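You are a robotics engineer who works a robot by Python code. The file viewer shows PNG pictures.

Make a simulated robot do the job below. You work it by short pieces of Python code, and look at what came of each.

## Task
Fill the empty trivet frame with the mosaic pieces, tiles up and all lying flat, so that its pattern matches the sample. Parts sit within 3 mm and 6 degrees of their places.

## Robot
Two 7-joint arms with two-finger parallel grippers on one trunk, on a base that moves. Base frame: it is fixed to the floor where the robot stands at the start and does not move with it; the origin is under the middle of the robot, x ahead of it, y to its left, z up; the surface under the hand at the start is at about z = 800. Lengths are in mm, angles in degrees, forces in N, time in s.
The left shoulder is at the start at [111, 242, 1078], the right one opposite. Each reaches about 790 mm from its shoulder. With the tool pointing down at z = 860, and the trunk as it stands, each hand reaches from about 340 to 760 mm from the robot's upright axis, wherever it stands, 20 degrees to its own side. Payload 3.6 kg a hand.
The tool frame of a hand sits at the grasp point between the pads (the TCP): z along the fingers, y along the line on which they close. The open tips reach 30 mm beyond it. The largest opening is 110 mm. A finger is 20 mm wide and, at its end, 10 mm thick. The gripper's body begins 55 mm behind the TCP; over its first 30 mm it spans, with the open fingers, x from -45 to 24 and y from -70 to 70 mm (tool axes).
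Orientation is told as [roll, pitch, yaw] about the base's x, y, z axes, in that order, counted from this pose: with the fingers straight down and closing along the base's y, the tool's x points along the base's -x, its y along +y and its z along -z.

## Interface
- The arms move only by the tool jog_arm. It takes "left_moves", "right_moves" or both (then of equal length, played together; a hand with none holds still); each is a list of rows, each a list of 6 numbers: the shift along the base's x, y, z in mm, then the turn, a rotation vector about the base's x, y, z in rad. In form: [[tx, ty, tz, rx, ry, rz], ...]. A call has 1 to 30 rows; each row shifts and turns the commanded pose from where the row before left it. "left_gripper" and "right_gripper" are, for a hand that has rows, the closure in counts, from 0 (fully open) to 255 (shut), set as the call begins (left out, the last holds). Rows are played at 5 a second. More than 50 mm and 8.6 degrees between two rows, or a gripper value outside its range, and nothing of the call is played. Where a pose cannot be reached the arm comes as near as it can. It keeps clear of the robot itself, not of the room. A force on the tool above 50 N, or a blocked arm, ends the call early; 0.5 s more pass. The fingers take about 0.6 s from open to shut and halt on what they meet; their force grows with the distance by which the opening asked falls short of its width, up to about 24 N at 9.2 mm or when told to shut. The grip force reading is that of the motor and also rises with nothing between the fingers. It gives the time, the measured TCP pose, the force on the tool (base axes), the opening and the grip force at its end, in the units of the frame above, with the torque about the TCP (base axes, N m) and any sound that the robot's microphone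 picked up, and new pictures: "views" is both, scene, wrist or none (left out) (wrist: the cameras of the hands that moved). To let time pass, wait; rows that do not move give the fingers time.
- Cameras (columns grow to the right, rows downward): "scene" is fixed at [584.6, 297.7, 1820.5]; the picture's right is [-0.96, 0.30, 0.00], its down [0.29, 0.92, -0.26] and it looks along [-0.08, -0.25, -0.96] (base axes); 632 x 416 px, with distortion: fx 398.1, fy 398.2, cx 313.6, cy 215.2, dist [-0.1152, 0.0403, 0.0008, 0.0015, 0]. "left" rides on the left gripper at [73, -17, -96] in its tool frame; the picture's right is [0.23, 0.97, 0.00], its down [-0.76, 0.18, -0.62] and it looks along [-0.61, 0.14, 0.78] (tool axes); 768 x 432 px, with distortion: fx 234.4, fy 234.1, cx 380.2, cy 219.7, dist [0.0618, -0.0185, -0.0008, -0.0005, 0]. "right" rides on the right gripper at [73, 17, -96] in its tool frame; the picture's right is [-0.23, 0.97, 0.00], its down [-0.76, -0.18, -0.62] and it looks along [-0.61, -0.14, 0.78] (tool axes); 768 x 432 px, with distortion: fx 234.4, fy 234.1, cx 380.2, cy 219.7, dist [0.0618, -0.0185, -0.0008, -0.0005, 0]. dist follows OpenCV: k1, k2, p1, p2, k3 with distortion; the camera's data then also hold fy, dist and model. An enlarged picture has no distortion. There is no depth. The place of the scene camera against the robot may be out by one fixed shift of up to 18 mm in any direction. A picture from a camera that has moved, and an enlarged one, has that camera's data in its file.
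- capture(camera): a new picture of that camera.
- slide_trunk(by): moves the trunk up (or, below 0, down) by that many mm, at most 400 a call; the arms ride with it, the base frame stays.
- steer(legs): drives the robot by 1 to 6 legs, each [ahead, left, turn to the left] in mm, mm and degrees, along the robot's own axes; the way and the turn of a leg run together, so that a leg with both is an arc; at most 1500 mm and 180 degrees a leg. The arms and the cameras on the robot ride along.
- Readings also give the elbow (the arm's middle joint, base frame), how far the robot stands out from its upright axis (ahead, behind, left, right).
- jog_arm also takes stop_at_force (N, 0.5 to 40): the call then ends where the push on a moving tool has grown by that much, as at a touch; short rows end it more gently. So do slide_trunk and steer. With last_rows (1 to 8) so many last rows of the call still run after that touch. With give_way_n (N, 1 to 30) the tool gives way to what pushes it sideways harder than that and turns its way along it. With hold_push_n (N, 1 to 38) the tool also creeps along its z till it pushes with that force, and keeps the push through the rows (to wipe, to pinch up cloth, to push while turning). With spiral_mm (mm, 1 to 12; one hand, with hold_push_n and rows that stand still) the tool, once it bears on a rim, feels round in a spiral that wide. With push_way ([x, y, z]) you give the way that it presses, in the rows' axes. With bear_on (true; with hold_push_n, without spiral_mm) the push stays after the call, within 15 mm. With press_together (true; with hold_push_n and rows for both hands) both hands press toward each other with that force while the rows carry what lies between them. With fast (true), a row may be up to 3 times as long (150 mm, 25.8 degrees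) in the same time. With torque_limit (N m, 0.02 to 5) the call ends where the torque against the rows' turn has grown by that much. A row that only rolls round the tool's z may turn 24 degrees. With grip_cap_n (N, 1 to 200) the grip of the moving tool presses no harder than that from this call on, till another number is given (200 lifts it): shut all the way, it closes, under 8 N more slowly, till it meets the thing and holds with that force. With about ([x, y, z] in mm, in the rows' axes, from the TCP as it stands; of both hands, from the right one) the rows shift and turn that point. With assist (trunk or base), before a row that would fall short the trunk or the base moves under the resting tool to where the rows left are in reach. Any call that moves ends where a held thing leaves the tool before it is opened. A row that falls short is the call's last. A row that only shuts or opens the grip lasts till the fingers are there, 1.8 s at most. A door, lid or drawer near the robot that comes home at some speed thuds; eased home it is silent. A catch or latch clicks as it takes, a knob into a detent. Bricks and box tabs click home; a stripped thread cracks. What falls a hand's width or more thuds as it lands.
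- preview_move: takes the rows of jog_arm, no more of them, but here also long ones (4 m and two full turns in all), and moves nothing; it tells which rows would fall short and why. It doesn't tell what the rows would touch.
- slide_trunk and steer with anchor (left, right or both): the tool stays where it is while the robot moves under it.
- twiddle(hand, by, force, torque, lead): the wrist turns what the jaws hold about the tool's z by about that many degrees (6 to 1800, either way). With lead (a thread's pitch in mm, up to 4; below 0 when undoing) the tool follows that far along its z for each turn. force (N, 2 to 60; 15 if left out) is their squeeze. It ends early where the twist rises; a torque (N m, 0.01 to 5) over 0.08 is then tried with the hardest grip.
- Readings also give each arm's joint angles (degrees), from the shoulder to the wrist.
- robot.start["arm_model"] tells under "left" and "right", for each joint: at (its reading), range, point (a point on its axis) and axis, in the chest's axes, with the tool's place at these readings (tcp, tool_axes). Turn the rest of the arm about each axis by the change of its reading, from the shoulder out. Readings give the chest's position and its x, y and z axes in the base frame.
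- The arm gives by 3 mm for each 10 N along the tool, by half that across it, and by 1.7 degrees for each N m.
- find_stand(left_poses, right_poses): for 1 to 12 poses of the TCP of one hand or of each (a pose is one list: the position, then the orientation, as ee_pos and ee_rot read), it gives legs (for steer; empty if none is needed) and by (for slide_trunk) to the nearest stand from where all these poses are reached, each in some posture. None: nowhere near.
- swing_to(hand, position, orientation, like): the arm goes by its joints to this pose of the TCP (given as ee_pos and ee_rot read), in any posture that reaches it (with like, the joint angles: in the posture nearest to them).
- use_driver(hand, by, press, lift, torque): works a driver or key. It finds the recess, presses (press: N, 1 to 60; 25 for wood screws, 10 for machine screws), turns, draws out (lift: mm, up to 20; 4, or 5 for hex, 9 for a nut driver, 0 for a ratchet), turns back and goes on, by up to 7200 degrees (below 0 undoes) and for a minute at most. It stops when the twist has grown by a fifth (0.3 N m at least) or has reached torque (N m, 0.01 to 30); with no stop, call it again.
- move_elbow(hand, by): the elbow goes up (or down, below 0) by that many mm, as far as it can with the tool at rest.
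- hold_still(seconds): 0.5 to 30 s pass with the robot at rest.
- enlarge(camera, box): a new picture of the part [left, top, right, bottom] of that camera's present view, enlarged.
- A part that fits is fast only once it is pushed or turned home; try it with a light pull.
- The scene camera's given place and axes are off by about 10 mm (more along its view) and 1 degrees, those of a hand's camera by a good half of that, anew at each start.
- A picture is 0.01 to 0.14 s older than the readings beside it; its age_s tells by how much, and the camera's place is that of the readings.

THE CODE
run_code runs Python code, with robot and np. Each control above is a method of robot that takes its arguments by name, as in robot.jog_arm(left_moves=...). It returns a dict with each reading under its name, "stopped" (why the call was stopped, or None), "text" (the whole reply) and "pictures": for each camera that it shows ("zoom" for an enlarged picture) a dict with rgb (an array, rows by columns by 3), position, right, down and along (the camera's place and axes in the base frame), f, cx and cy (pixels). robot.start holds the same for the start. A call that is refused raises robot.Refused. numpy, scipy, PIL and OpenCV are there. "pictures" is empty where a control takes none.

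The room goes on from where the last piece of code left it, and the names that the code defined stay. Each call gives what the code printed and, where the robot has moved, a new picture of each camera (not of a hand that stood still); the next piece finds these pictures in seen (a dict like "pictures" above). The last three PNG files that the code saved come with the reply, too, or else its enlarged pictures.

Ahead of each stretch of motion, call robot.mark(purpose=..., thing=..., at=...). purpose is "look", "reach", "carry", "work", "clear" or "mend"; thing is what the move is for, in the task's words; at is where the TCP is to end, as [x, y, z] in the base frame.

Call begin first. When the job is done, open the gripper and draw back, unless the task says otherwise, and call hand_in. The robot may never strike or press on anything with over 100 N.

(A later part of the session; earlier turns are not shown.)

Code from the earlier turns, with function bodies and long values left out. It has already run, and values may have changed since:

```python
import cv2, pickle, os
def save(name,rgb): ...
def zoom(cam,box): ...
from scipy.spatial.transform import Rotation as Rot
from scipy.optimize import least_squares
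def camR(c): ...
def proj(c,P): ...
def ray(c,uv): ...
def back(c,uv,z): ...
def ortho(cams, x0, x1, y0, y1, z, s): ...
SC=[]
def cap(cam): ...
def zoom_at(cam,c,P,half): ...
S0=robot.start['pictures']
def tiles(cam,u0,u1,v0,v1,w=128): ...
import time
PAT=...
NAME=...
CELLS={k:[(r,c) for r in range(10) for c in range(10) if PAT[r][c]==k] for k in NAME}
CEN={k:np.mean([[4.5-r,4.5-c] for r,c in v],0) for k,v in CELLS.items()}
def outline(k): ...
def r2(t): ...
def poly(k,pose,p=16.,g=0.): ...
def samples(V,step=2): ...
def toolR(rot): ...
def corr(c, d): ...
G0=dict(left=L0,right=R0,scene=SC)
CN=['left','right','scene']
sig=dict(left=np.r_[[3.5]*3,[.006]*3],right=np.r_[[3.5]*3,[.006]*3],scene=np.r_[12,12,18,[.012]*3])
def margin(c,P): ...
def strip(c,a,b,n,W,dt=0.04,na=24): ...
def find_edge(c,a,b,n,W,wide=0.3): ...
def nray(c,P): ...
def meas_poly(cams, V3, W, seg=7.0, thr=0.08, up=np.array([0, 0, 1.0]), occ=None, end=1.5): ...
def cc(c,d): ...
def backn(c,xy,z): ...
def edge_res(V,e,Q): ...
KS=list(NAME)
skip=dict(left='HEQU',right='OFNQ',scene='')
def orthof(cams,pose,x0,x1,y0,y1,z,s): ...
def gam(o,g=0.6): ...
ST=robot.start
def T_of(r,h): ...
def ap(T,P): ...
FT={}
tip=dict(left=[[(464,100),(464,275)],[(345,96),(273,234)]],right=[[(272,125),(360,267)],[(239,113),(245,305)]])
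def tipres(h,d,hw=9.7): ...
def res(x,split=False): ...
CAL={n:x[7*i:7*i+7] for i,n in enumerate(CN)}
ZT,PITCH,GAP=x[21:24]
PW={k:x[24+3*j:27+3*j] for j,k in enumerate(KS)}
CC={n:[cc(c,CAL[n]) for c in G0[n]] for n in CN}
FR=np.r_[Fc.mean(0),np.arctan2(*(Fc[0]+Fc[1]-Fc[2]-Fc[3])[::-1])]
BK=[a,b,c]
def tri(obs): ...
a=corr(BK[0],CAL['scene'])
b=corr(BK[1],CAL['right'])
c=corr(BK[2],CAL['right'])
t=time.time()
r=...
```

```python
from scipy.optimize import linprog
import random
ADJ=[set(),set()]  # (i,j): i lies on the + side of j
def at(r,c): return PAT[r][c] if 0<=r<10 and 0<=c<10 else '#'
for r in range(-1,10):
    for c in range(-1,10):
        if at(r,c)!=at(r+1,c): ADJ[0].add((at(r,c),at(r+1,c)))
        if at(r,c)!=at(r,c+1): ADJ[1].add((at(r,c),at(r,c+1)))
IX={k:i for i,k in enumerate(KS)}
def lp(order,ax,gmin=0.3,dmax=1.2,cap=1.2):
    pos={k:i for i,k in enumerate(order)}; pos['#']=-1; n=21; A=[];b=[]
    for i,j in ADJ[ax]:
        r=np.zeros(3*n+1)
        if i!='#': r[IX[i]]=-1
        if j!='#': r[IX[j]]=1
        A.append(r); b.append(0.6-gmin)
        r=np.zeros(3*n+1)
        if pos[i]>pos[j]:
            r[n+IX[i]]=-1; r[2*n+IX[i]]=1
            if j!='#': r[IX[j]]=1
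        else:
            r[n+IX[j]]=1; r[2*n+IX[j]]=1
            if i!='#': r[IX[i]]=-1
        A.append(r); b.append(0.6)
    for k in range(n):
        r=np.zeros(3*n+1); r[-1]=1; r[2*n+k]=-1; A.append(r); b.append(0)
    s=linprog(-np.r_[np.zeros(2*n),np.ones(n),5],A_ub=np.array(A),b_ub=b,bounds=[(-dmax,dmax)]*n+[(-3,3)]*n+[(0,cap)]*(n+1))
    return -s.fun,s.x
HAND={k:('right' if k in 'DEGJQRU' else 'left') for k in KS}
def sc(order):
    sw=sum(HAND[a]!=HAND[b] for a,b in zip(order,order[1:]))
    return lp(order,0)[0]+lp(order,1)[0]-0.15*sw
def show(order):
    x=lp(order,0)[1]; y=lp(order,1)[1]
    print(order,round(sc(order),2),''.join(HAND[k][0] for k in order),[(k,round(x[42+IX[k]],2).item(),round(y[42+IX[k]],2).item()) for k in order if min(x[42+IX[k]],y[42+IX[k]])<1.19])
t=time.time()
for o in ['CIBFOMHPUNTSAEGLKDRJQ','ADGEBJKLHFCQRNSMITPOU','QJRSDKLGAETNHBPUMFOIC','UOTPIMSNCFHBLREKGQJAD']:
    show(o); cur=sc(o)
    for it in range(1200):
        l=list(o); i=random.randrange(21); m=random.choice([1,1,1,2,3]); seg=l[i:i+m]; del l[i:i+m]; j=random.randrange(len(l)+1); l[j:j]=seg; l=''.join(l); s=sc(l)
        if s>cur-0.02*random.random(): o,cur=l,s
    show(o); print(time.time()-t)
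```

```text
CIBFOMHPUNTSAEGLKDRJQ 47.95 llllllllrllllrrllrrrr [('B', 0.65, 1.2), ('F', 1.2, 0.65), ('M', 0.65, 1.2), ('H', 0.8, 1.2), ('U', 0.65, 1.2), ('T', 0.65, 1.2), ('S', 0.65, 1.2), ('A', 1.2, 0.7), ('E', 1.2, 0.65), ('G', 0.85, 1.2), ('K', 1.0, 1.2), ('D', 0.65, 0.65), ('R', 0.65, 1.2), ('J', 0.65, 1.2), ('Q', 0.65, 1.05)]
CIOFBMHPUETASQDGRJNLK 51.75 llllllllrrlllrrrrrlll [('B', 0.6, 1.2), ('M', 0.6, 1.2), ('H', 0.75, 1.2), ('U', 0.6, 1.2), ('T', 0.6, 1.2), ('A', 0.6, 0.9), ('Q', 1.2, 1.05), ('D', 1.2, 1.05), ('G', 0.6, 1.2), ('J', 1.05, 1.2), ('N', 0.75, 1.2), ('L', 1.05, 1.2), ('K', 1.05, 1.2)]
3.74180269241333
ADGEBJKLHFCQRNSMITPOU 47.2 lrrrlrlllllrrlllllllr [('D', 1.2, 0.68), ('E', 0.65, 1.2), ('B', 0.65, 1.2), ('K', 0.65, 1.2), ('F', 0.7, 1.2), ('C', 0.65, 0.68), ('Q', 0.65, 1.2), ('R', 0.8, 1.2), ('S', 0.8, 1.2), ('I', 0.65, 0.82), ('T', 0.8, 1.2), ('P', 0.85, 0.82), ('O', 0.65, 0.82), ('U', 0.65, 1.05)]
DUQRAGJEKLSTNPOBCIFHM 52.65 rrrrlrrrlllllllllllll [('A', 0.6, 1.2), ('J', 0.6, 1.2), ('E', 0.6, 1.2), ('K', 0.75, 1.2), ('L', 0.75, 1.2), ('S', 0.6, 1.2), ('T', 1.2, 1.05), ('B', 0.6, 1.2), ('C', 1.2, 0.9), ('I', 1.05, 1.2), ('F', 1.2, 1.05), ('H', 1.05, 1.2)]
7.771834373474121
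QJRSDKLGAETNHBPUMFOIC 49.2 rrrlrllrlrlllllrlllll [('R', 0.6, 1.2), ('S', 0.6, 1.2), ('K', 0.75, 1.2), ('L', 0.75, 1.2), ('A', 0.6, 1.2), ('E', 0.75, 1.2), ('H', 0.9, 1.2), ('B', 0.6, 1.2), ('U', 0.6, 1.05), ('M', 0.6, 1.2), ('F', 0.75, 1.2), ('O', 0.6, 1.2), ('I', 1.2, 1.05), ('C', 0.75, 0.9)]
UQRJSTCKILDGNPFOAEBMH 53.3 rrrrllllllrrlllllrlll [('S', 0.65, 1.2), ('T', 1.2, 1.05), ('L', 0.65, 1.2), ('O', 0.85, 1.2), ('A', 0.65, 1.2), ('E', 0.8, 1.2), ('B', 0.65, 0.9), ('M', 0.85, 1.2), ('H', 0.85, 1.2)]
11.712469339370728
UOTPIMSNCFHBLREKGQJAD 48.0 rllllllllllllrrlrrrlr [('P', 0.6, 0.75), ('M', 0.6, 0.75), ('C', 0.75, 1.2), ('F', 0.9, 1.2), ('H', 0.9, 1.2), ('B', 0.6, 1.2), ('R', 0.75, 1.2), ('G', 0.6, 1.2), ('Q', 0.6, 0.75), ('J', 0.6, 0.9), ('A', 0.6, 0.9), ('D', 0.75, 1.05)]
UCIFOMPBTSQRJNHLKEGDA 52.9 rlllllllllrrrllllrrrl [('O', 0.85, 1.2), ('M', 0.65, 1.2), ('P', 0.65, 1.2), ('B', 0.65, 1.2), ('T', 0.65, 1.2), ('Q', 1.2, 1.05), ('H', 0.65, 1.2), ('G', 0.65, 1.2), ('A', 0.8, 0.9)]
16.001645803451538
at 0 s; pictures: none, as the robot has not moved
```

```python
PITCH=16.0; GAP=0.3
def cellxy(k): return (np.array([[4.5-r,4.5-c] for r,c in CELLS[k]])-CEN[k])*16
def grasps(k):
    C=cellxy(k); out=[]
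    for ax in (0,1):
        o=1-ax; best={}
        for u in np.arange(-12,12.1,0.5):
            m=np.abs(C[:,o]-u)<7.7+10+2.5
            hi=C[m,ax].max(); lo=C[m,ax].min()
            a=C[m&(np.abs(C[:,ax]-hi)<1),o]; b=C[m&(np.abs(C[:,ax]-lo)<1),o]
            i0=max(a.min()-7.7,b.min()-7.7,u-9.5); i1=min(a.max()+7.7,b.max()+7.7,u+9.5)
            if i1-i0<11: continue
            s=min(-i0,i1)+0.3*(i1-i0)-0.3*abs((i0+i1)/2-u); key=(round(hi),round(lo))
            if key not in best or s>best[key]['s']:
                g=np.zeros(2); g[ax]=(hi+lo)/2; g[o]=u
                best[key]=dict(ax=ax,g=g,w=hi-lo+15.4,s=s,com=min(-i0,i1),ov=i1-i0)
        out+=best.values()
    return out
def sq(pose,h): return np.array([[h,-h],[h,h],[-h,h],[-h,-h]])@r2(pose[2]).T+pose[:2]
Sc=back(CC['scene'][0],proj(SC[0],np.array([[720-v/1.9,460-u/1.9,812] for u,v in [(1180,232),(1539,281),(1489,639),(1130,590)]])),ZT)[:,:2]
SM=np.r_[Sc.mean(0),np.arctan2(*(Sc[0]+Sc[1]-Sc[2]-Sc[3])[::-1])]; print(SM)
def dense(V,st=1.): return np.concatenate([np.linspace(a,b,int(np.linalg.norm(b-a)/st)+2) for a,b in zip(V,np.roll(V,-1,0))])
def sdist(V,Q):
    a=V[None]; d=(np.roll(V,-1,0)-V)[None]; q=Q[:,None]-a
    t=np.clip((q*d).sum(-1)/(d*d).sum(-1),0,1); D=np.linalg.norm(q-d*t[...,None],axis=-1).min(1)
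    q2=np.roll(q,-1,1); w=np.arctan2(q[...,0]*q2[...,1]-q[...,1]*q2[...,0],(q*q2).sum(-1)).sum(1)
    return np.where(np.abs(w)>3,-D,D)
def fingers(g,pose,extra):
    out=[]
    for s in (-1,1):
        V=np.array([[-10,g['w']/2+.5],[10,g['w']/2+.5],[10,g['w']/2+extra+10],[-10,g['w']/2+extra+10]])*[1,s]
        if g['ax']==0: V=V[:,::-1]
        out.append(dense((V+g['g'])@r2(pose[2]).T+pose[:2]))
    return np.concatenate(out)
def nominal(k,fr=None):
    fr=FR if fr is None else fr
    return np.r_[fr[:2]+r2(fr[2])@(CEN[k]*16),fr[2]]
GR={k:grasps(k) for k in KS}
for k in KS:
    for i,g in enumerate(GR[k]):
        Q=fingers(g,PW[k],6); ds={j:sdist(poly(j,PW[j]),Q).min() for j in KS if j!=k}; ds['#']=sdist(sq(FR,93.5),Q).min(); ds['$']=sdist(sq(SM,93.5),Q).min()
        Q=fingers(g,nominal(k),3); nb=''.join(j for j in KS if j!=k and sdist(poly(j,nominal(j)),Q).min()<0.7)
        print(k,i,'th %.0f'%np.degrees(PW[k][2]),'xy'[g['ax']],'w %.1f com %.1f ov %.1f'%(g['w'],g['com'],g['ov']),g['g'],{j:round(float(v),1) for j,v in ds.items() if v<4},'over',nb)
best=None
for rep in range(4):
    o='UQRJDGE'+'AKLSTNPOBCIFHM'; cur=sc(o)
    for it in range(1500):
        l=list(o); lo,hi=random.choice([(0,7),(7,21),(7,21)]); i=random.randrange(lo,hi); s_=l.pop(i); l.insert(random.randrange(lo,hi),s_); l=''.join(l); s=sc(l)
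        if s>cur-0.03*random.random(): o,cur=l,s
    show(o)
```

```text
[ 491.6152 -241.5575   -0.1382]
A 0 th 8 x w 31.4 com 1.3 ov 15.4 [-4.8 -6.5] {} over DEG
A 1 th 8 y w 63.4 com 4.5 ov 15.4 [3.  1.6] {} over BDE
B 0 th 7 x w 31.4 com 1.3 ov 15.4 [-4.8  6.5] {} over EFH
B 1 th 7 y w 63.4 com 4.5 ov 15.4 [ 3.  -1.6] {} over ACE
C 0 th -75 x w 31.4 com 9.5 ov 19.0 [1.6 0. ] {} over I
C 1 th -75 y w 47.4 com 1.3 ov 15.4 [-6.5  3.2] {} over BFI
D 0 th -1 x w 47.4 com 9.5 ov 19.0 [0. 0.] {'E': -0.4} over AJK
D 1 th -1 y w 31.4 com 9.5 ov 19.0 [0. 0.] {} over AG
E 0 th 34 x w 31.4 com 9.5 ov 19.0 [0. 0.] {'D': 0.8} over ABG
E 1 th 34 y w 31.4 com 9.5 ov 19.0 [0. 0.] {'U': -0.7} over ABGH
F 0 th -14 x w 47.4 com 1.3 ov 15.4 [3.2 6.5] {} over BCHM
F 1 th -14 y w 31.4 com 9.5 ov 19.0 [ 0.  -1.6] {} over HI
G 0 th 86 x w 15.4 com 1.0 ov 19.0 [-4.  -8.5] {} over EHL
G 1 th 86 x w 31.4 com -4.3 ov 15.4 [ 4. 12.] {} over ADEKL
G 2 th 86 y w 47.4 com 3.7 ov 15.4 [-4. -4.] {'R': -2.4} over DEHK
H 0 th -137 x w 47.4 com 7.7 ov 15.4 [6.4 0. ] {} over BEFMN
H 1 th -137 y w 47.4 com -1.9 ov 15.4 [-9.5  0. ] {} over FGLMN
H 2 th -137 y w 15.4 com -1.5 ov 19.0 [11.  0.] {} over EFG
I 0 th 132 x w 47.4 com 1.3 ov 15.4 [-3.2 -6.5] {} over CMO
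I 1 th 132 y w 31.4 com 9.5 ov 19.0 [0.  1.6] {} over F
J 0 th 103 x w 47.4 com 3.7 ov 15.4 [4. 4.] {} over DKQR
J 1 th 103 y w 31.4 com -4.3 ov 15.4 [-12.  -4.] {} over KLQR
J 2 th 103 y w 15.4 com 1.0 ov 19.0 [8.5 4. ] {} over K
K 0 th -77 x w 31.4 com 9.5 ov 19.0 [0. 0.] {} over DGJL
K 1 th -77 y w 31.4 com 9.5 ov 19.0 [0. 0.] {} over JL
L 0 th 54 x w 47.4 com 3.7 ov 15.4 [ 4. -4.] {} over GHKNRS
L 1 th 54 y w 31.4 com -4.3 ov 15.4 [-12.   4.] {'B': -1.2} over JKNRS
L 2 th 54 y w 15.4 com 1.0 ov 19.0 [ 8.5 -4. ] {} over HKN
M 0 th 107 x w 47.4 com 7.7 ov 15.4 [-3.2  0. ] {} over FHIOP
M 1 th 107 y w 31.4 com 2.0 ov 12.9 [-7.5  8. ] {} over NOP
N 0 th 105 x w 31.4 com 9.5 ov 19.0 [0. 0.] {} over HST
N 1 th 105 y w 31.4 com 9.5 ov 19.0 [0. 0.] {} over LMP
O 0 th -96 x w 47.4 com 1.3 ov 15.4 [-3.2 -6.5] {} over IMPU
O 1 th -96 y w 31.4 com 9.5 ov 19.0 [0.  1.6] {} over M
P 0 th 106 x w 15.4 com 1.0 ov 19.0 [-4.  -8.5] {} over MOU
P 1 th 106 x w 31.4 com -4.3 ov 15.4 [ 4. 12.] {} over MNTU
P 2 th 106 y w 47.4 com 3.7 ov 15.4 [-4. -4.] {} over NOTU
Q 0 th 118 x w 47.4 com 1.3 ov 15.4 [3.2 6.5] {} over JR
Q 1 th 118 y w 31.4 com 9.5 ov 19.0 [ 0.  -1.6] {} over RS
R 0 th -67 x w 31.4 com 9.5 ov 19.0 [-1.6  0. ] {} over LS
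R 1 th -67 y w 47.4 com 1.3 ov 15.4 [6.5 3.2] {'G': -2.6} over JLNQS
S 0 th 4 x w 47.4 com -1.9 ov 15.4 [ 6.4 -9.5] {} over LNRT
S 1 th 4 x w 15.4 com -1.5 ov 19.0 [-9.6 11. ] {} over R
S 2 th 4 y w 47.4 com -1.9 ov 15.4 [-9.5  6.4] {} over QRT
S 3 th 4 y w 15.4 com -1.5 ov 19.0 [11.  -9.6] {} over RT
T 0 th 3 x w 47.4 com 1.3 ov 15.4 [3.2 6.5] {} over NPS
T 1 th 3 y w 31.4 com 9.5 ov 19.0 [ 0.  -1.6] {} over SU
U 0 th 87 x w 31.4 com 9.5 ov 19.0 [0. 0.] {} over OP
U 1 th 87 y w 47.4 com 9.5 ov 19.0 [0. 0.] {} over T
QRJDUGEABSTKLNCIPOMFH 51.52 rrrrrrrllllllllllllll [('A', 0.6, 0.68), ('B', 0.75, 1.2), ('S', 0.6, 1.2), ('T', 1.2, 1.05), ('K', 0.75, 1.2), ('L', 0.6, 1.2), ('C', 1.2, 0.68), ('O', 1.05, 1.2), ('F', 1.2, 0.82), ('H', 0.9, 0.82)]
UQRJDGEKSABLTCINPFOMH 51.52 rrrrrrrllllllllllllll [('K', 0.75, 1.2), ('S', 0.6, 1.2), ('A', 0.6, 0.68), ('B', 0.75, 1.2), ('L', 0.6, 1.2), ('T', 1.2, 1.05), ('C', 1.2, 0.68), ('F', 1.2, 0.82), ('O', 1.05, 1.2), ('H', 0.9, 0.82)]
QRJUDGESKLTANBCPOIMFH 51.52 rrrrrrrllllllllllllll [('S', 0.6, 1.2), ('K', 0.75, 1.2), ('L', 0.6, 1.2), ('T', 1.2, 1.05), ('A', 0.6, 0.68), ('B', 0.75, 1.2), ('C', 1.2, 0.68), ('I', 1.05, 1.2), ('F', 1.2, 0.82), ('H', 0.9, 0.82)]
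QRJDGUESAKBLCIFTNPOMH 51.52 rrrrrrrllllllllllllll [('S', 0.6, 1.2), ('A', 0.6, 0.68), ('K', 0.75, 1.2), ('B', 0.75, 1.2), ('L', 0.6, 1.2), ('C', 1.2, 0.68), ('F', 1.2, 0.82), ('T', 1.2, 1.05), ('O', 1.05, 1.2), ('H', 0.9, 0.82)]
at 0 s; pictures: none, as the robot has not moved
```

```python
from math import comb
CMD={h:T_of(ST,h) for h in ('left','right')}; LAST=dict(ST); LOG=[]
def Tp(p,yaw,tilt=(0,0)):
    T=np.eye(4); T[:3,:3]=Rot.from_rotvec([tilt[0],tilt[1],0]).as_matrix()@toolR([0,0,yaw]); T[:3,3]=p; return T
def counts(w): return int(round(np.clip((110-w)/110*255,0,255)))
def path(T0,T1,up=0.,down=0.,vmax=42.,acc=11.,n=None,via=None):
    p0,p1=T0[:3,3],T1[:3,3]; Z=np.array([0,0,1.]); rv=Rot.from_matrix(T1[:3,:3]@T0[:3,:3].T).as_rotvec()
    a=[0,0,0,1,1,1] if (up and down) else ([0,.25,.6,1,1,1] if down else ([0,0,0,.4,.75,1] if up else np.linspace(0,1,6)))
    C=np.array([p0+(p1-p0)*t for t in a]); C[1]+=Z*up*.8; C[2]+=Z*up; C[3]+=Z*down; C[4]+=Z*down*.8
    if via is not None: C[2]+=via; C[3]+=via
    s=np.linspace(0,1,600); B=np.array([comb(5,i)*s**i*(1-s)**(5-i) for i in range(6)]).T
    P=B@C; A=B@np.array(a,float)
    dl=(np.linalg.norm(np.diff(P,axis=0),axis=1)**4+(np.diff(A)*np.degrees(np.linalg.norm(rv))/8.3*vmax)**4)**.25+1e-9
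    L=np.r_[0,np.cumsum(dl)]; m=(L[1:]+L[:-1])/2
    v=np.minimum(vmax,np.sqrt(2*acc*np.minimum(m,L[-1]-m))); t=np.r_[0,np.cumsum(dl/v)]
    n=n or max(int(np.ceil(t[-1])),1); ti=np.linspace(0,t[-1],n+1)
    Pi=np.c_[[np.interp(ti,t,P[:,i]) for i in range(3)]].T; Ai=np.interp(ti,t,A)
    return np.c_[np.diff(Pi,axis=0),np.diff(Ai)[:,None]*rv].tolist()
def jog(left=None,right=None,**kw):
    global LAST
    rows={h:list(v) for h,v in (('left',left),('right',right)) if v is not None}; n=max(len(v) for v in rows.values())
    for h in rows: rows[h]+= [[0.]*6]*(n-len(rows[h]))
    r=robot.jog_arm(**{h+'_moves':v for h,v in rows.items()},**kw)
    for h,v in rows.items():
        T=CMD[h].copy()
        for q in v: T[:3,3]+=q[:3]; T[:3,:3]=Rot.from_rotvec(q[3:]).as_matrix()@T[:3,:3]
        CMD[h]=T
        print(h,'t',r['t'],'n',n,'cmd',T[:3,3].round(2),'pos',r[h+'_ee_pos'],'rot',r[h+'_ee_rot'],'F',r[h+'_ft_force'],'w',r[h+'_gripper_width'],'grip',r[h+'_finger_force'])
    extra=[k for k in r if k not in ST]
    if r['stopped'] or extra: print('STOP',r['stopped'],{k:r[k] for k in extra})
    LAST={**LAST,**r}; LOG.append(({h:CMD[h].copy() for h in CMD},r)); return r
def grip_pose(k,g,pose,yaw_hint,z):
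    c=pose[:2]+r2(pose[2])@g['g']; yaw=np.degrees(pose[2])+(90 if g['ax']==0 else 0); yaw+=180*round((yaw_hint-yaw)/180)
    return Tp([*c,z],yaw)
TU=grip_pose('U',GR['U'][1],PW['U'],-93,ZT+30+16)
TK=grip_pose('K',GR['K'][1],PW['K']+[0,0,np.pi/2],13,ZT+30+80)
rr=path(CMD['right'],TU,0,50); lr=path(CMD['left'],TK,0,10,n=len(rr))
print(len(rr),robot.preview_move(left_moves=lr,right_moves=rr)['text'])
# the whole right-hand sequence, as long rows
seq=[('U',1,-93,0),('Q',1,-62,-180),('R',0,-157,-90),('J',2,-77,-180),('D',1,-181,-180),('G',2,-94,-180),('E',1,-146,-180)]
rows=[];T=CMD['right']
for k,i,y0,y1 in seq:
    for T1 in (grip_pose(k,GR[k][i],PW[k],y0,ZT+25),grip_pose(k,GR[k][i],nominal(k),y1,ZT+35)):
        rows.append([*(T1[:3,3]-T[:3,3]).tolist(),*Rot.from_matrix(T1[:3,:3]@T[:3,:3].T).as_rotvec().tolist()]); T=T1
l0=[np.sum(lr,0).tolist()]
print(robot.preview_move(right_moves=rows[:10],left_moves=l0+[[0.]*6]*9)['text'])
print(robot.preview_move(right_moves=[rows[0],np.sum(rows[1:9],0).tolist()]+rows[9:],left_moves=l0+[[0.]*6]*6)['text'])
```

```text
17 every row is in reach
every row is in reach
every row is in reach
at 0 s; pictures: scene
```

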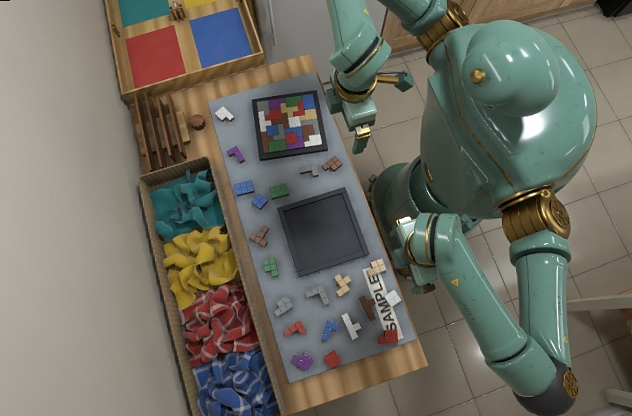

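```python
def mark(p,k,T): robot.mark(purpose=p,thing=(NAME[k]+' mosaic piece') if k in NAME else k,at=[float(round(v,1)) for v in T[:3,3]])
mark('reach','U',TU)
r=jog(left=lr,right=rr,right_gripper=counts(60),left_gripper=counts(44))
print(r['text'])
```

```text
left t 4.5 n 17 cmd [567.18 383.12 931.16] pos [566.2, 384.1, 932.4] rot [0.0, 0.1, 12.9] F [-0.1, -0.3, -1.1] w 43.4 grip 0.0
right t 4.5 n 17 cmd [656.78 -96.35 867.16] pos [657.0, -97.5, 867.8] rot [0.1, 0.2, -92.8] F [-0.7, -0.2, 0.6] w 59.6 grip 0.1
STOP None {"left joints allow a turn about the tool's z of": [280.0, -100.0], "right joints allow a turn about the tool's z of": [260.0, -90.0]}
t: 4.5
left_ee_pos: [566.2, 384.1, 932.4]
left_ee_rot: [0.0, 0.1, 12.9]
left_ft_force: [-0.1, -0.3, -1.1]
left_moment: [0.01, 0.01, 0.01]
left_gripper_width: 43.4
left_finger_force: 0.0
left_joint angles: [108.3, 58.2, -86.9, 85.9, 131.6, -118.5, 80.8]
left_elbow: [300.0, 492.2, 1089.2]
right_ee_pos: [657.0, -97.5, 867.8]
right_ee_rot: [0.1, 0.2, -92.8]
right_ft_force: [-0.7, -0.2, 0.6]
right_moment: [0.0, 0.01, -0.01]
right_gripper_width: 59.6
right_finger_force: 0.1
right_joint angles: [109.0, 10.0, -104.2, 53.3, -108.3, 97.8, -75.0]
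right_elbow: [422.3, -266.8, 1094.9]
left joints allow a turn about the tool's z of: [280.0, -100.0]
right joints allow a turn about the tool's z of: [260.0, -90.0]
trunk travel left (down, up): [-196.0, 567.0]
robot x, y, heading: [0.1, -0.7, 0.1]
stands out: [713.0, 270.0, 556.0, 342.0]
chest position: [92.6, -0.3, 1083.8]
chest axes: [[0.9666, 0.0, -0.2562], [0.0, 1.0, -0.0001], [0.2562, 0.0001, 0.9666]]
at 5 s; pictures: scene, right, left
```

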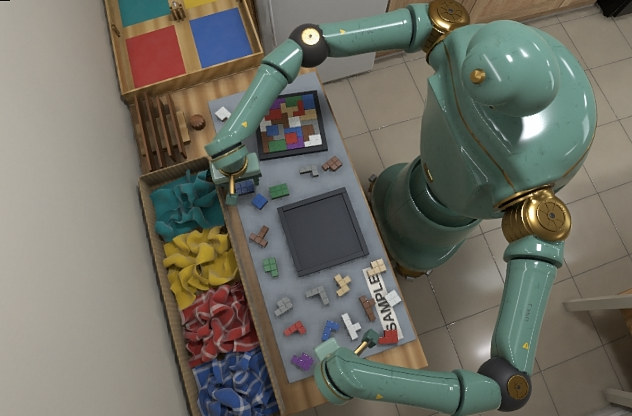

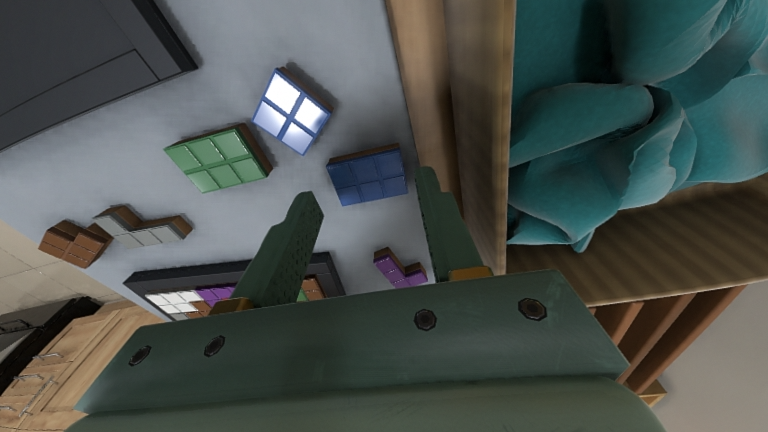

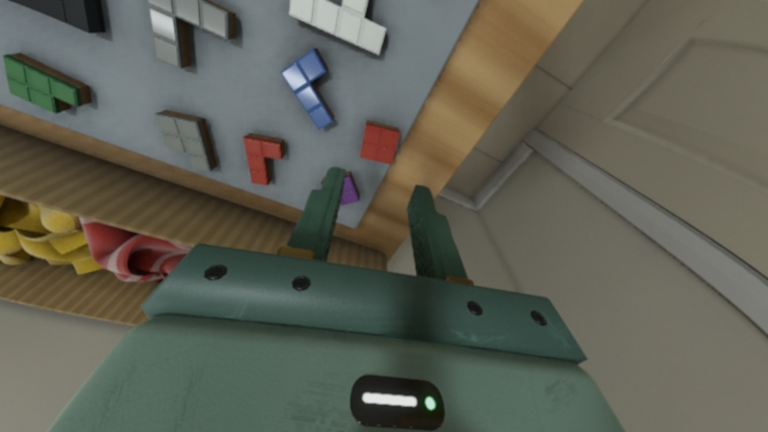

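```python
def zbox(h,c,P,pad=6,minw=128):
    uv=proj(c,P); H,W=c['rgb'].shape[:2]; lo=np.maximum(uv.min(0)-pad,0); hi=np.minimum(uv.max(0)+pad,[W,H])
    if (hi-lo).min()<8: return None
    m=(lo+hi)/2; w=min(max(hi[0]-lo[0],(hi[1]-lo[1])*W/H,minw),W); hh=w*H/W
    u=np.clip(m[0],w/2,W-w/2); v=np.clip(m[1],hh/2,H-hh/2)
    return zoom(h,[max(u-w/2,0),max(v-hh/2,0),min(u+w/2,W),min(v+hh/2,H)])
ZP={k:0. for k in KS}  # height of top over ZT
def top3(k,pose=None,z=None):
    V=poly(k,PW[k] if pose is None else pose,16.,GAP); return np.c_[V,np.full(len(V),ZT+ZP[k] if z is None else z)]
def camT(c):
    T=np.eye(4); T[:3,:3]=camR(c).T; T[:3,3]=c['position']; return T
VIEWS=[]
def view(h,ks,extra=()):
    c=cap(h); v=dict(h=h,c=c,tiles=[],ks=ks)
    if h!='scene': v.update(T=T_of(LAST,h),w=LAST[h+'_gripper_width'],cmd=CMD[h].copy(),q=LAST[h+'_joint angles'])
    v['d']=CAL[h].copy(); c2=corr(c,v['d'])
    for P in [top3(k) for k in ks]+list(extra):
        z=zbox(h,c2,P,minw=128 if h!='scene' else 100)
        if z is not None: v['tiles'].append(z)
    VIEWS.append(v); return v
def occ_of(v):
    if v['h']=='scene': return None
    Ti=np.linalg.inv(v['T']); o=ap(Ti,corr(v['c'],CAL[v['h']])['position']); w=v['w']/2
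    M=Ti@camT(corr(v['c'],CAL[v['h']]))@np.linalg.inv(camT(corr(v['c'],v['d'])))
    boxes=[([-45,-70,-90],[25,70,-54])]
    for s in (-1,1):
        for x,t,z in ((10.5,10.5,30.3),(13,17,5)):
            ys=sorted([s*(w-0.3),s*(w+t)]); boxes.append(([-x,ys[0],-60],[x,ys[1],z]))
    def occ(c,P):
        D=ap(M,P)-o
        for lo,hi in boxes:
            t0=(np.array(lo)-o)/D; t1=(np.array(hi)-o)/D; a=np.minimum(t0,t1).max(1); b=np.maximum(t0,t1).min(1)
            if ((a<b)&(a<1)&(b>0)).any(): return True
        return False
    return occ
def tipP(h): 
    T=T_of(LAST,h); w=LAST[h+'_gripper_width']/2
    return [ap(T,[[10,s*w,30],[-10,s*w,30]]) for s in (-1,1)]
vR=view('right','UEDJGR',tipP('right')); vL=view('left','KLPCOSB',tipP('left'))
def draw(v,ks,s=6,half=38,z=None,poses=None):
    cams=[cc(c,v['d']) for c in v['tiles']]; row=[]
    for k in ks:
        p=PW[k] if poses is None else poses[k]
        o=orthof(cams,p,-half,half,-half,half,ZT+ZP[k] if z is None else z,s)
        for q in poly(k,[0,0,0],16,GAP): cv2.circle(o,(int((half-q[1])*s),int((half-q[0])*s)),1,(255,0,0),-1)
        row.append(o)
    return np.hstack(row)
save('chk.png',np.vstack([draw(vR,'UEDJGR',3.5),draw(vL,'KLPCOS',3.5)]))
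save('f.png',np.vstack([np.hstack([gam(c['rgb'][:430],0.7) for c in v['tiles'][-2:]]) for v in (vL,vR)]))
print([c['position'] for c in vR['tiles']],vR['c']['position'],[c['right'] for c in vR['tiles'][:3]])
```

```text
[array([676.1, -26.6, 965.1]), array([676.1, -26.6, 965.1]), array([676.1, -26.6, 965.1]), array([676.1, -26.6, 965.1]), array([676.1, -26.6, 965.1]), array([676.1, -26.6, 965.1]), array([676.1, -26.6, 965.1]), array([676.1, -26.6, 965.1])] [676.1 -26.6 965.1] [array([ 0.9611, -0.2762,  0.0024]), array([ 0.9611, -0.2762,  0.0024]), array([ 0.9611, -0.2762,  0.0024])]
at 5 s; pictures: chk.png, f.png
```

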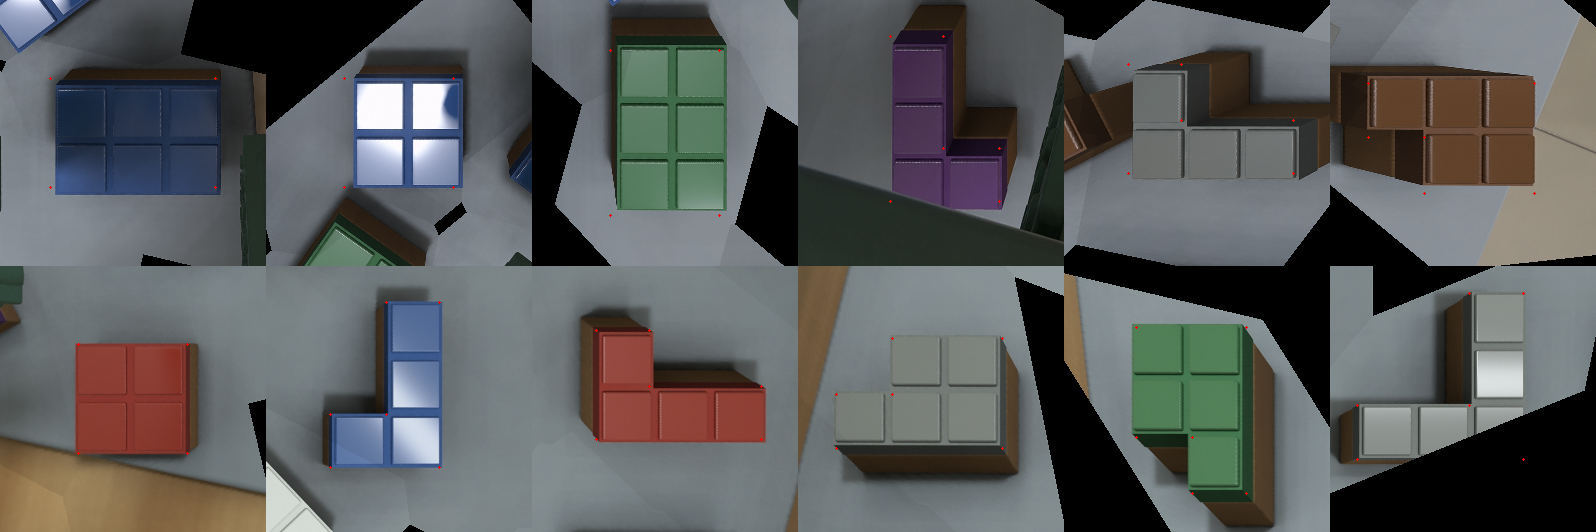

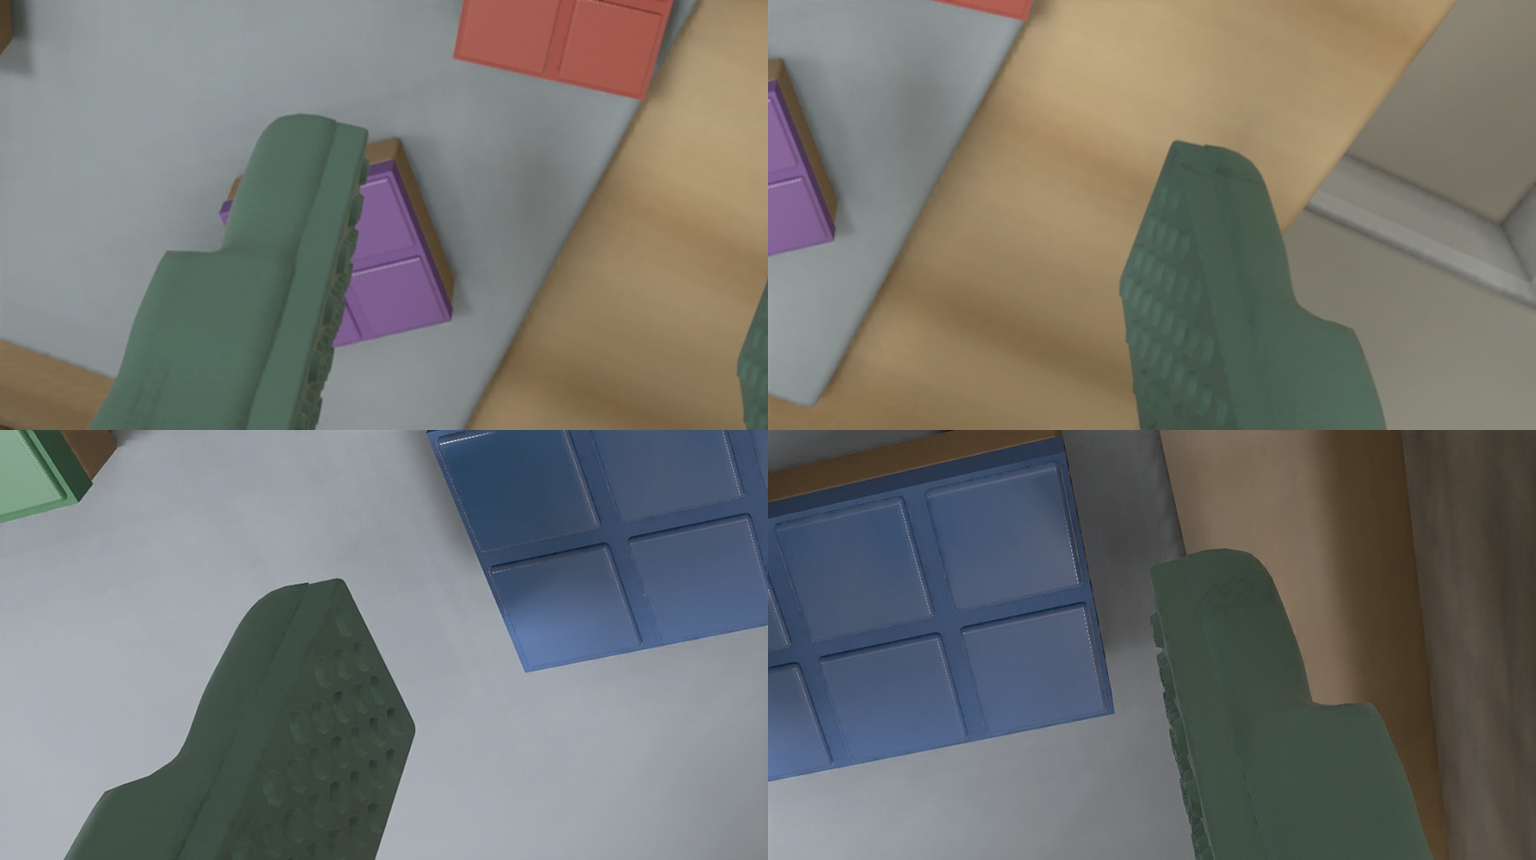

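```python
def coarse(v,k,rng=4.,drot=(0,),pose=None,z=None):
    cams=[cc(c,v['d']) for c in v['tiles']]; pose=PW[k] if pose is None else pose; z=ZT+ZP[k] if z is None else z
    s=5; half=46; o=orthof(cams,pose,-half,half,-half,half,z,s); valid=cv2.erode((o.sum(-1)>0).astype(np.uint8),np.ones((11,11)))
    ob=cv2.GaussianBlur(np.log(o.astype(np.float32)+12),(0,0),1.8); gx=-np.gradient(ob,axis=0)*valid[...,None]; gy=-np.gradient(ob,axis=1)*valid[...,None]
    P,N=samples(poly(k,[0,0,0],16,GAP)); oc=occ_of(v)
    if oc is not None:
        m=np.array([not oc(None,np.array([[*(r2(pose[2])@p+pose[:2]),z]])) for p in P]); P,N=P[m],N[m]
    if len(P)<5: return pose
    a=np.arange(-rng,rng+.01,.2); D=np.stack(np.meshgrid(a,a),-1).reshape(-1,2); best=(-1,)
    for th in np.radians(drot):
        Q=(P@r2(th).T)[None]+D[:,None]; n=N@r2(th).T
        i=np.clip(((half-Q[...,0])*s).astype(int),0,2*half*s-1); j=np.clip(((half-Q[...,1])*s).astype(int),0,2*half*s-1)
        scv=np.sqrt(np.linalg.norm(gx[i,j]*n[None,:,0,None]+gy[i,j]*n[None,:,1,None],axis=-1)).mean(1); m=scv.argmax()
        if scv[m]>best[0]: best=(scv[m],np.r_[pose[:2]+r2(pose[2])@D[m],pose[2]+th])
    return best[1]
VS=np.r_[[2.]*3,[.006]*3]
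def coarse_cam(v,ks):
    c=corr(v['c'],v['d']); P=np.array([[*PW[k][:2],ZT+ZP[k]] for k in ks]); uv=proj(c,np.array([[*coarse(v,k)[:2],ZT+ZP[k]] for k in ks])); d0=v['d'].copy()
    f=lambda x: np.r_[((back(corr(v['c'],np.r_[x,d0[6]]),uv,P[:,2])-P)[:,:2]/0.3).ravel(),(x-d0[:6])/VS]
    v['d']=np.r_[least_squares(f,d0[:6],x_scale=VS,loss='soft_l1').x,d0[6]]
def irls(f,x,xs,nprior,it=4,s=0.08):
    for i in range(it):
        r=f(x); w=np.ones(len(r)); n=len(r)-nprior; sc_=max(s,np.median(np.abs(r[:n]))*1.5) if n else s
        w[:n]=1/np.sqrt(1+(r[:n]/sc_)**2)
        for j in range(2):
            r=f(x); J=np.array([(f(x+np.eye(len(x))[a]*xs[a]*1e-3)-r)*1e3 for a in range(len(x))]).T
            x=x-np.linalg.lstsq(J*w[:,None],r*w,rcond=None)[0]*xs
            if i>0: break
    return x
def measure(v,ks,W):
    cams=[cc(c,v['d']) for c in v['tiles']]; oc=occ_of(v)
    return {k:meas_poly(cams,top3(k),W,seg=5,occ=oc) for k in ks}
def locate(v,ks,Ws=(1.0,0.5)):
    d0=CAL[v['h']]
    for W in Ws:
        ob=v['ob']=measure(v,ks,W)
        def f(x):
            c=cc(v['tiles'][0],np.r_[x,d0[6]])
            return np.concatenate([edge_res(poly(k,PW[k],16,GAP),o[:,0],backn(c,o[:,1:3],ZT+ZP[k])) for k,o in ob.items()]+[(x-d0[:6])/VS*0.1])
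        v['d']=np.r_[irls(f,v['d'][:6],VS,6),d0[6]]; r=f(v['d'][:6])
    print(v['h'],'n',len(r),'med',np.median(np.abs(r)).round(3),'d-cal',v['d'][:6]-d0[:6])
for v in (vR,vL): coarse_cam(v,v['ks']); locate(v,v['ks'])
# joint adjustment
V0={n:dict(h=n,c=S0[n],tiles=G0[n],d=CAL[n].copy(),ks=[k for k in KS if k not in skip[n]]) for n in CN}
for h in ('left','right'): V0[h].update(T=T_of(ST,h),w=ST[h+'_gripper_width'])
for v in V0.values(): v['ob']=measure(v,v['ks'],0.5)
TIPS=[]
for h in tip:
    for i,s in enumerate((-1,1)):
        for j,sx in enumerate((1,-1)):
            grazing=(h,i,j) in (('left',0,1),('right',1,1))
            TIPS.append((h,FT[h][i],T_of(ST,h),110.,s,sx,tip[h][i][j],(3,20) if grazing else (2,3)))
for v,i,s,sx,uv in [(vL,-2,-1,1,(368,128)),(vL,-1,1,1,(404,140)),(vL,-1,1,-1,(351,282)),(vR,-2,-1,1,(343,147)),(vR,-2,-1,-1,(416,298)),(vR,-1,1,1,(382,135))]:
    TIPS.append((v['h'],v['tiles'][i],v['T'],v['w'],s,sx,uv,(2,3)))
def bundle(views,free=KS):
    global ZT,GAP
    nv=len(views); fi={k:j for j,k in enumerate(free)}
    def unpack(x): return {n:x[7*i:7*i+7] for i,n in enumerate(CN)},x[21],x[22],x[23:25],x[25:25+6*nv].reshape(-1,6),x[25+6*nv:].reshape(-1,3)
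    def f(x):
        cal,z,g,tp,dv,pw=unpack(x); r=[]
        for v,d in zip(views,dv):
            c=cc(v['tiles'][0],np.r_[d,cal[v['h']][6]])
            for k,o in v['ob'].items():
                if k in fi: r.append(edge_res(poly(k,pw[fi[k]],16,g),o[:,0],backn(c,o[:,1:3],z)))
        p=[(d-cal[v['h']][:6])/np.r_[[.5]*3,[.0015]*3] for v,d in zip(views,dv)]+[cal[n]/np.r_[sig[n]*2,.003] for n in CN]
        for h,c,T,w,s,sx,uv,sg in TIPS: p.append((proj(corr(c,cal[h]),ap(T,[sx*tp[0],s*(w/2+tp[1]),30]))-uv)/sg)
        f.p=np.concatenate(p); return np.r_[np.concatenate(r),f.p*0.15]
    x=np.r_[np.concatenate([CAL[n] for n in CN]),ZT,GAP,9.7,0.3,np.concatenate([v['d'][:6] for v in views]),np.concatenate([PW[k] for k in free])]
    xs=np.r_[np.tile(np.r_[VS,.003],3),1,1,1,1,np.tile(VS,nv),np.tile([1,1,.02],len(free))]
    f(x); x=irls(f,x,xs,len(f.p),it=5); r=f(x); cal,ZT,GAP,tp,dv,pw=unpack(x); CAL.update(cal)
    for v,d in zip(views,dv): v['d']=np.r_[d,cal[v['h']][6]]; print(v['h'],d-cal[v['h']][:6])
    for k in free: PW[k]=pw[fi[k]]
    print(np.array([CAL[n] for n in CN]),'ZT',ZT,'GAP',GAP,'tip',tp,'med',np.median(np.abs(r)),f.p[-2*len(TIPS):].round(1))
bundle([V0[n] for n in CN]+[vR,vL])
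```

```text
right n 159 med 0.05 d-cal [-2.0757 -0.8978 -1.3812  0.0022  0.0018 -0.0006]
left n 178 med 0.023 d-cal [ 0.1508 -0.016   0.8635  0.0035  0.      0.0007]
left [-0.5562 -0.0161 -0.3619 -0.0016  0.0006  0.0001]
right [-0.0496  0.6292  0.1717 -0.0018 -0.0019 -0.0001]
scene [-0.0026 -0.0038  0.002  -0.      0.      0.    ]
right [-1.2061 -0.0679 -0.2818  0.0008 -0.0006 -0.0007]
left [-0.0665  0.0822  0.9668  0.0008  0.0007  0.0002]
[[ 2.0537 -1.063  -9.8521 -0.0032 -0.0015 -0.0075  0.0003]
 [11.0688 -5.8285  3.0336 -0.0009 -0.009   0.0004  0.0004]
 [-5.9485 -8.6405 10.4099 -0.0015  0.0035  0.0001 -0.0021]] ZT 822.8959469107746 GAP 0.2870779873442765 tip [9.6843 0.9331] med 0.029881507785873396 [-4.6 -0.9 -2.7 -0.6 -3.  -1.1 -3.1 -2.2  0.8  0.4  1.1  0.7  1.5  2.   0.6 -0.3  6.4  2.   3.6  1.2  3.   0.9 -0.7 -1.2 -0.3 -1.4 -1.7 -1.3]
at 5 s; pictures: none, as the robot has not moved
```

```python
XN={}
for h,s in (('left',-1),('right',1)):
    sa=0.2268*s; ca=np.sqrt(1-sa*sa); st=0.6227; ct=np.sqrt(1-st*st)
    X=np.eye(4); X[:3,0]=[-sa,ca,0]; X[:3,1]=[-ct*ca,-ct*sa,-st]; X[:3,2]=[-st*ca,-st*sa,ct]; X[:3,3]=[73,17*s,-96]; XN[h]=X
def T_cam(c,h): return camT(c)@np.linalg.inv(XN[h])
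def desc(T):
    e=Rot.from_matrix(T[:3,:3]@np.diag([-1.,1,-1])); yaw=e.as_euler('zyx',degrees=True)
    return np.r_[T[:3,3],yaw[::-1]].round(2)
for v in (V0['left'],V0['right'],vL,vR):
    v['T']=T_cam(v['c'],v['h']); print(v['h'],desc(v['T']))
for h in CMD:
    A=T_of(ST,h); B=V0[h]['T']; CMD[h][:3,3]+=B[:3,3]-A[:3,3]; CMD[h][:3,:3]=CMD[h][:3,:3]@A[:3,:3].T@B[:3,:3]; print('cmd',h,desc(CMD[h]))
TIPS=[(h,c,T_cam(c,h),*rest) for h,c,T,*rest in TIPS]
bundle([V0[n] for n in CN]+[vR,vL])
```

```text
left [ 373.64  228.46 1049.07   -0.01    0.02    0.05]
right [ 408.9   -55.55 1133.61   -0.03   -0.      0.  ]
left [566.34 382.82 933.17   0.01   0.03  12.84]
right [655.67 -98.55 868.98   0.05  -0.16 -92.92]
cmd left [568.03 383.87 931.33  -0.11  -0.    12.9 ]
cmd right [657.29 -98.   867.67  -0.01  -0.07 -92.93]
left [-0.5983  0.037  -0.6544 -0.0014 -0.0006 -0.0001]
right [ 0.3944 -0.0657  0.0085 -0.001  -0.0008  0.    ]
scene [-0.0027 -0.004   0.0018 -0.      0.      0.    ]
right [-0.3433 -0.2583 -0.0931  0.0012  0.0007 -0.0006]
left [-0.2536  0.0423  0.5424  0.0011 -0.0005  0.    ]
[[  1.6276  -0.5533 -10.1813  -0.0033  -0.0008  -0.0067  -0.    ]
 [ 10.1581  -4.5135   2.634   -0.0015  -0.0106   0.0008   0.0001]
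 [ -6.1557  -9.2104   9.219   -0.0013   0.0037   0.0008  -0.0014]] ZT 823.8495871394335 GAP 0.2907873829373981 tip [9.7688 1.1635] med 0.029641715374292943 [-0.3  0.4 -0.2 -0.4 -0.   0.2 -0.5 -0.8 -0.3 -0.8  0.4 -0.3 -0.   0.5 -0.2 -0.4  0.7  0.1  0.8 -0.2  0.1  0.2 -0.3  0.2  0.2  0.3  0.3  0.4]
at 5 s; pictures: none, as the robot has not moved
```

```python
def Tmap(v): return camT(corr(v['c'],v['d']))@np.linalg.inv(camT(corr(v['c'],CAL[v['h']])))@v['T']
def view(h,ks,extra=()):
    c=cap(h); v=dict(h=h,c=c,tiles=[],ks=ks)
    if h!='scene': v.update(T=T_cam(c,h),w=LAST[h+'_gripper_width'],cmd=CMD[h].copy(),q=LAST[h+'_joint angles'])
    v['d']=CAL[h].copy(); c2=corr(c,v['d'])
    for P in [top3(k) for k in ks]+list(extra):
        z=zbox(h,c2,P,minw=128 if h!='scene' else 100)
        if z is not None: v['tiles'].append(z)
    VIEWS.append(v); return v
def aim(v,T):
    # command that should bring the tool from its seen pose to T (map)
    A=Tmap(v); C=v['cmd'].copy(); C[:3,3]+=T[:3,3]-A[:3,3]; C[:3,:3]=C[:3,:3]@A[:3,:3].T@T[:3,:3]; return C
def jog(left=None,right=None,**kw):
    global LAST
    rows={h:list(v) for h,v in (('left',left),('right',right)) if v is not None}; n=max(len(v) for v in rows.values())
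    for h in rows: rows[h]+= [[0.]*6]*(n-len(rows[h]))
    r=robot.jog_arm(**{h+'_moves':v for h,v in rows.items()},**kw)
    for h,v in rows.items():
        T=CMD[h].copy()
        for q in v: T[:3,3]+=q[:3]; T[:3,:3]=Rot.from_rotvec(q[3:]).as_matrix()@T[:3,:3]
        CMD[h]=T
        print(h,'t',r['t'],'n',n,'cmd',desc(T),'F',r[h+'_ft_force'],'w',r[h+'_gripper_width'],'grip',r[h+'_finger_force'])
    extra=[k for k in r if k not in ST and 'allow a turn' not in k]
    if r['stopped'] or extra: print('NOTE',r['stopped'],{k:r[k] for k in extra})
    LAST={**LAST,**r}; LOG.append(({h:CMD[h].copy() for h in CMD},r)); return r
vR['cmd']=CMD['right'].copy(); vL['cmd']=CMD['left'].copy()
TG=grip_pose('U',GR['U'][1],PW['U'],-93,ZT+25)
print(desc(Tmap(vR)),desc(TG))
mark('reach','U',TG)
jog(right=path(CMD['right'],aim(vR,TG)))
v=view('right','UEDG'); coarse_cam(v,v['ks']); locate(v,v['ks']); print(desc(v['T']),desc(Tmap(v)))
```

```text
[655.52 -98.13 868.79   0.12  -0.19 -92.87] [656.87 -97.37 848.85  -0.     0.   -92.96]
right t 5.6 n 3 cmd [658.64 -97.24 847.72  -0.12   0.12 -93.02] F [-0.7, 0.6, -0.1] w 59.6 grip 0.1
right n 114 med 0.027 d-cal [-0.9973  0.01   -1.0081 -0.0007  0.0009 -0.0009]
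[657.62 -98.57 848.57  -0.38  -0.01 -92.92] [656.91 -97.8  849.42  -0.42  -0.01 -92.85]
at 6 s; pictures: scene, right, 145_zoom.png, 146_zoom.png, 147_zoom.png
```

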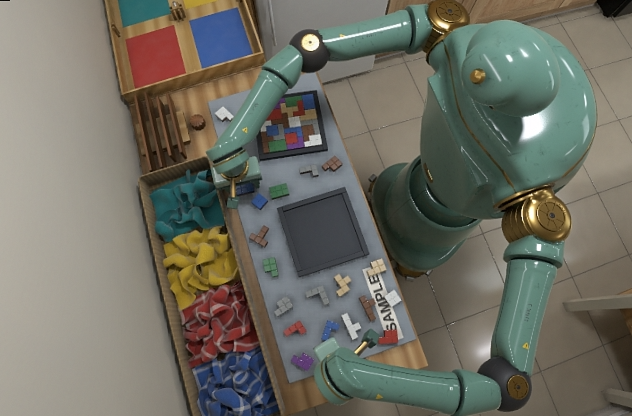

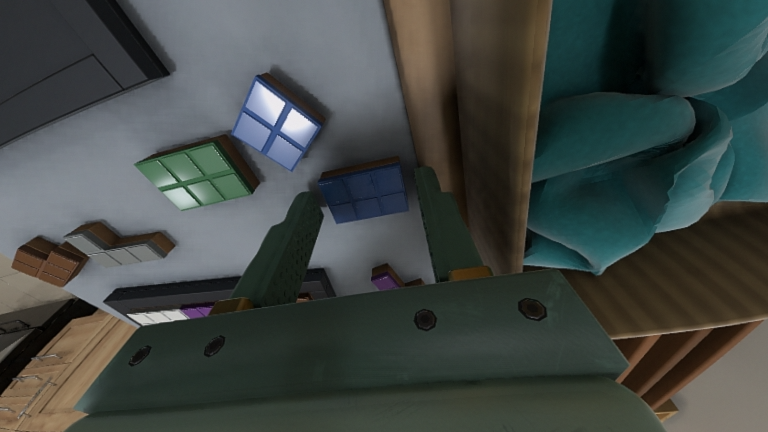

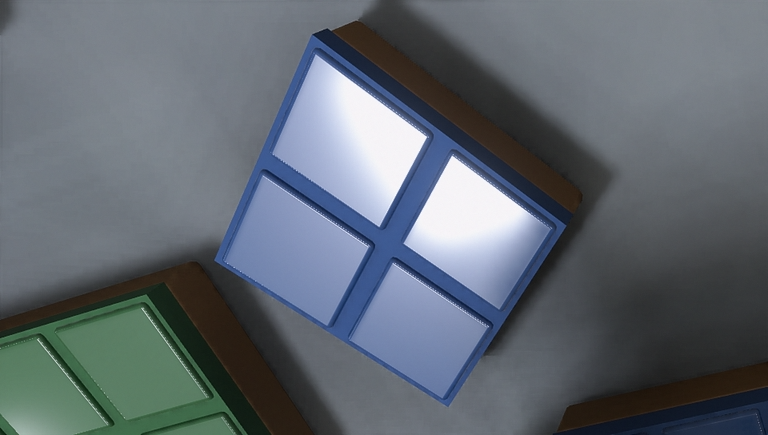

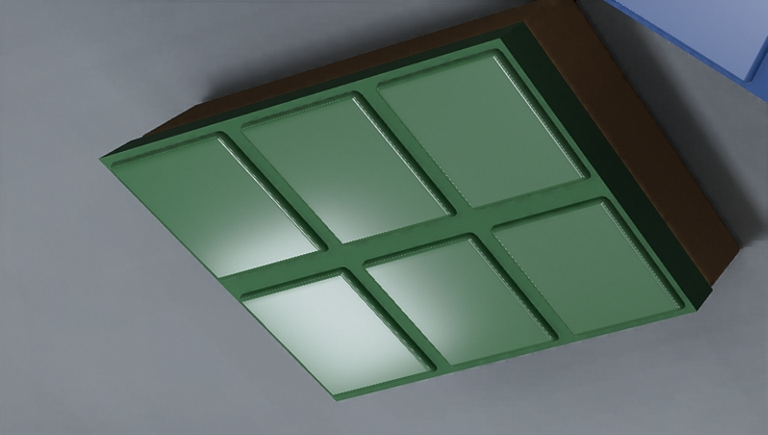

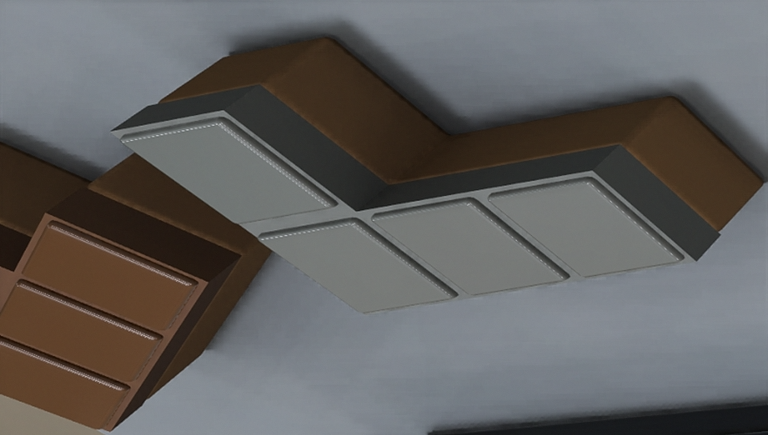

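```python
vb=v
jog(right=[[0.]*6],right_gripper=counts(47.4-6))
v=view('right','UEDG'); coarse_cam(v,'EDG'); locate(v,'EDG'); print(desc(v['T']),desc(Tmap(v)))
def fit_piece(v,k,pose=None,z=None,Ws=(1.0,0.5),freez=False):
    pose=(PW[k] if pose is None else pose).copy(); z=ZT+ZP[k] if z is None else z; z0=z
    cams=[cc(c,v['d']) for c in v['tiles']]; oc=occ_of(v); p0=pose.copy()
    for W in Ws:
        o=meas_poly(cams,top3(k,pose,z),W,seg=4,occ=oc)
        f=lambda x: np.r_[edge_res(poly(k,x,16,GAP),o[:,0],backn(cams[0],o[:,1:3],x[3])),(x[:3]-p0)*[.02,.02,.5],(x[3]-z0)*(0.02 if freez else 100)]
        x=irls(f,np.r_[pose,z],np.array([1,1,.02,1]),4); pose,z=x[:3],x[3]
    return pose,z,len(o),np.median(np.abs(f(x))).round(3)
print(PW['U'],fit_piece(vb,'U'),fit_piece(v,'U'),fit_piece(v,'U',freez=True))
save('f.png',np.vstack([gam(vb['tiles'][0]['rgb']),gam(v['tiles'][0]['rgb'])]))
```

```text
right t 6.4 n 1 cmd [658.64 -97.24 847.72  -0.12   0.12 -93.02] F [0.3, 0.1, 0.2] w 46.4 grip 13.7
NOTE None {'left_mean force': [0.17, 0.29, -0.14], 'right_mean force': [-0.13, 0.21, -0.25]}
right n 87 med 0.022 d-cal [-1.2784 -0.0843 -1.2447 -0.0008  0.0017 -0.0003]
[657.48 -98.69 848.62  -0.39   0.09 -92.9 ] [656.65 -97.67 849.59  -0.45   0.04 -92.83]
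[656.8732 -97.3716   1.5191] (array([656.9048, -97.3865,   1.5187]), np.float64(823.8495869327422), 36, np.float64(0.011)) (array([656.8349, -98.1296,   1.5204]), np.float64(823.8496040610628), 21, np.float64(0.079)) (array([656.855 , -97.7237,   1.5191]), np.float64(824.5027445618775), 21, np.float64(0.002))
at 6 s; pictures: scene, right, f.png
```

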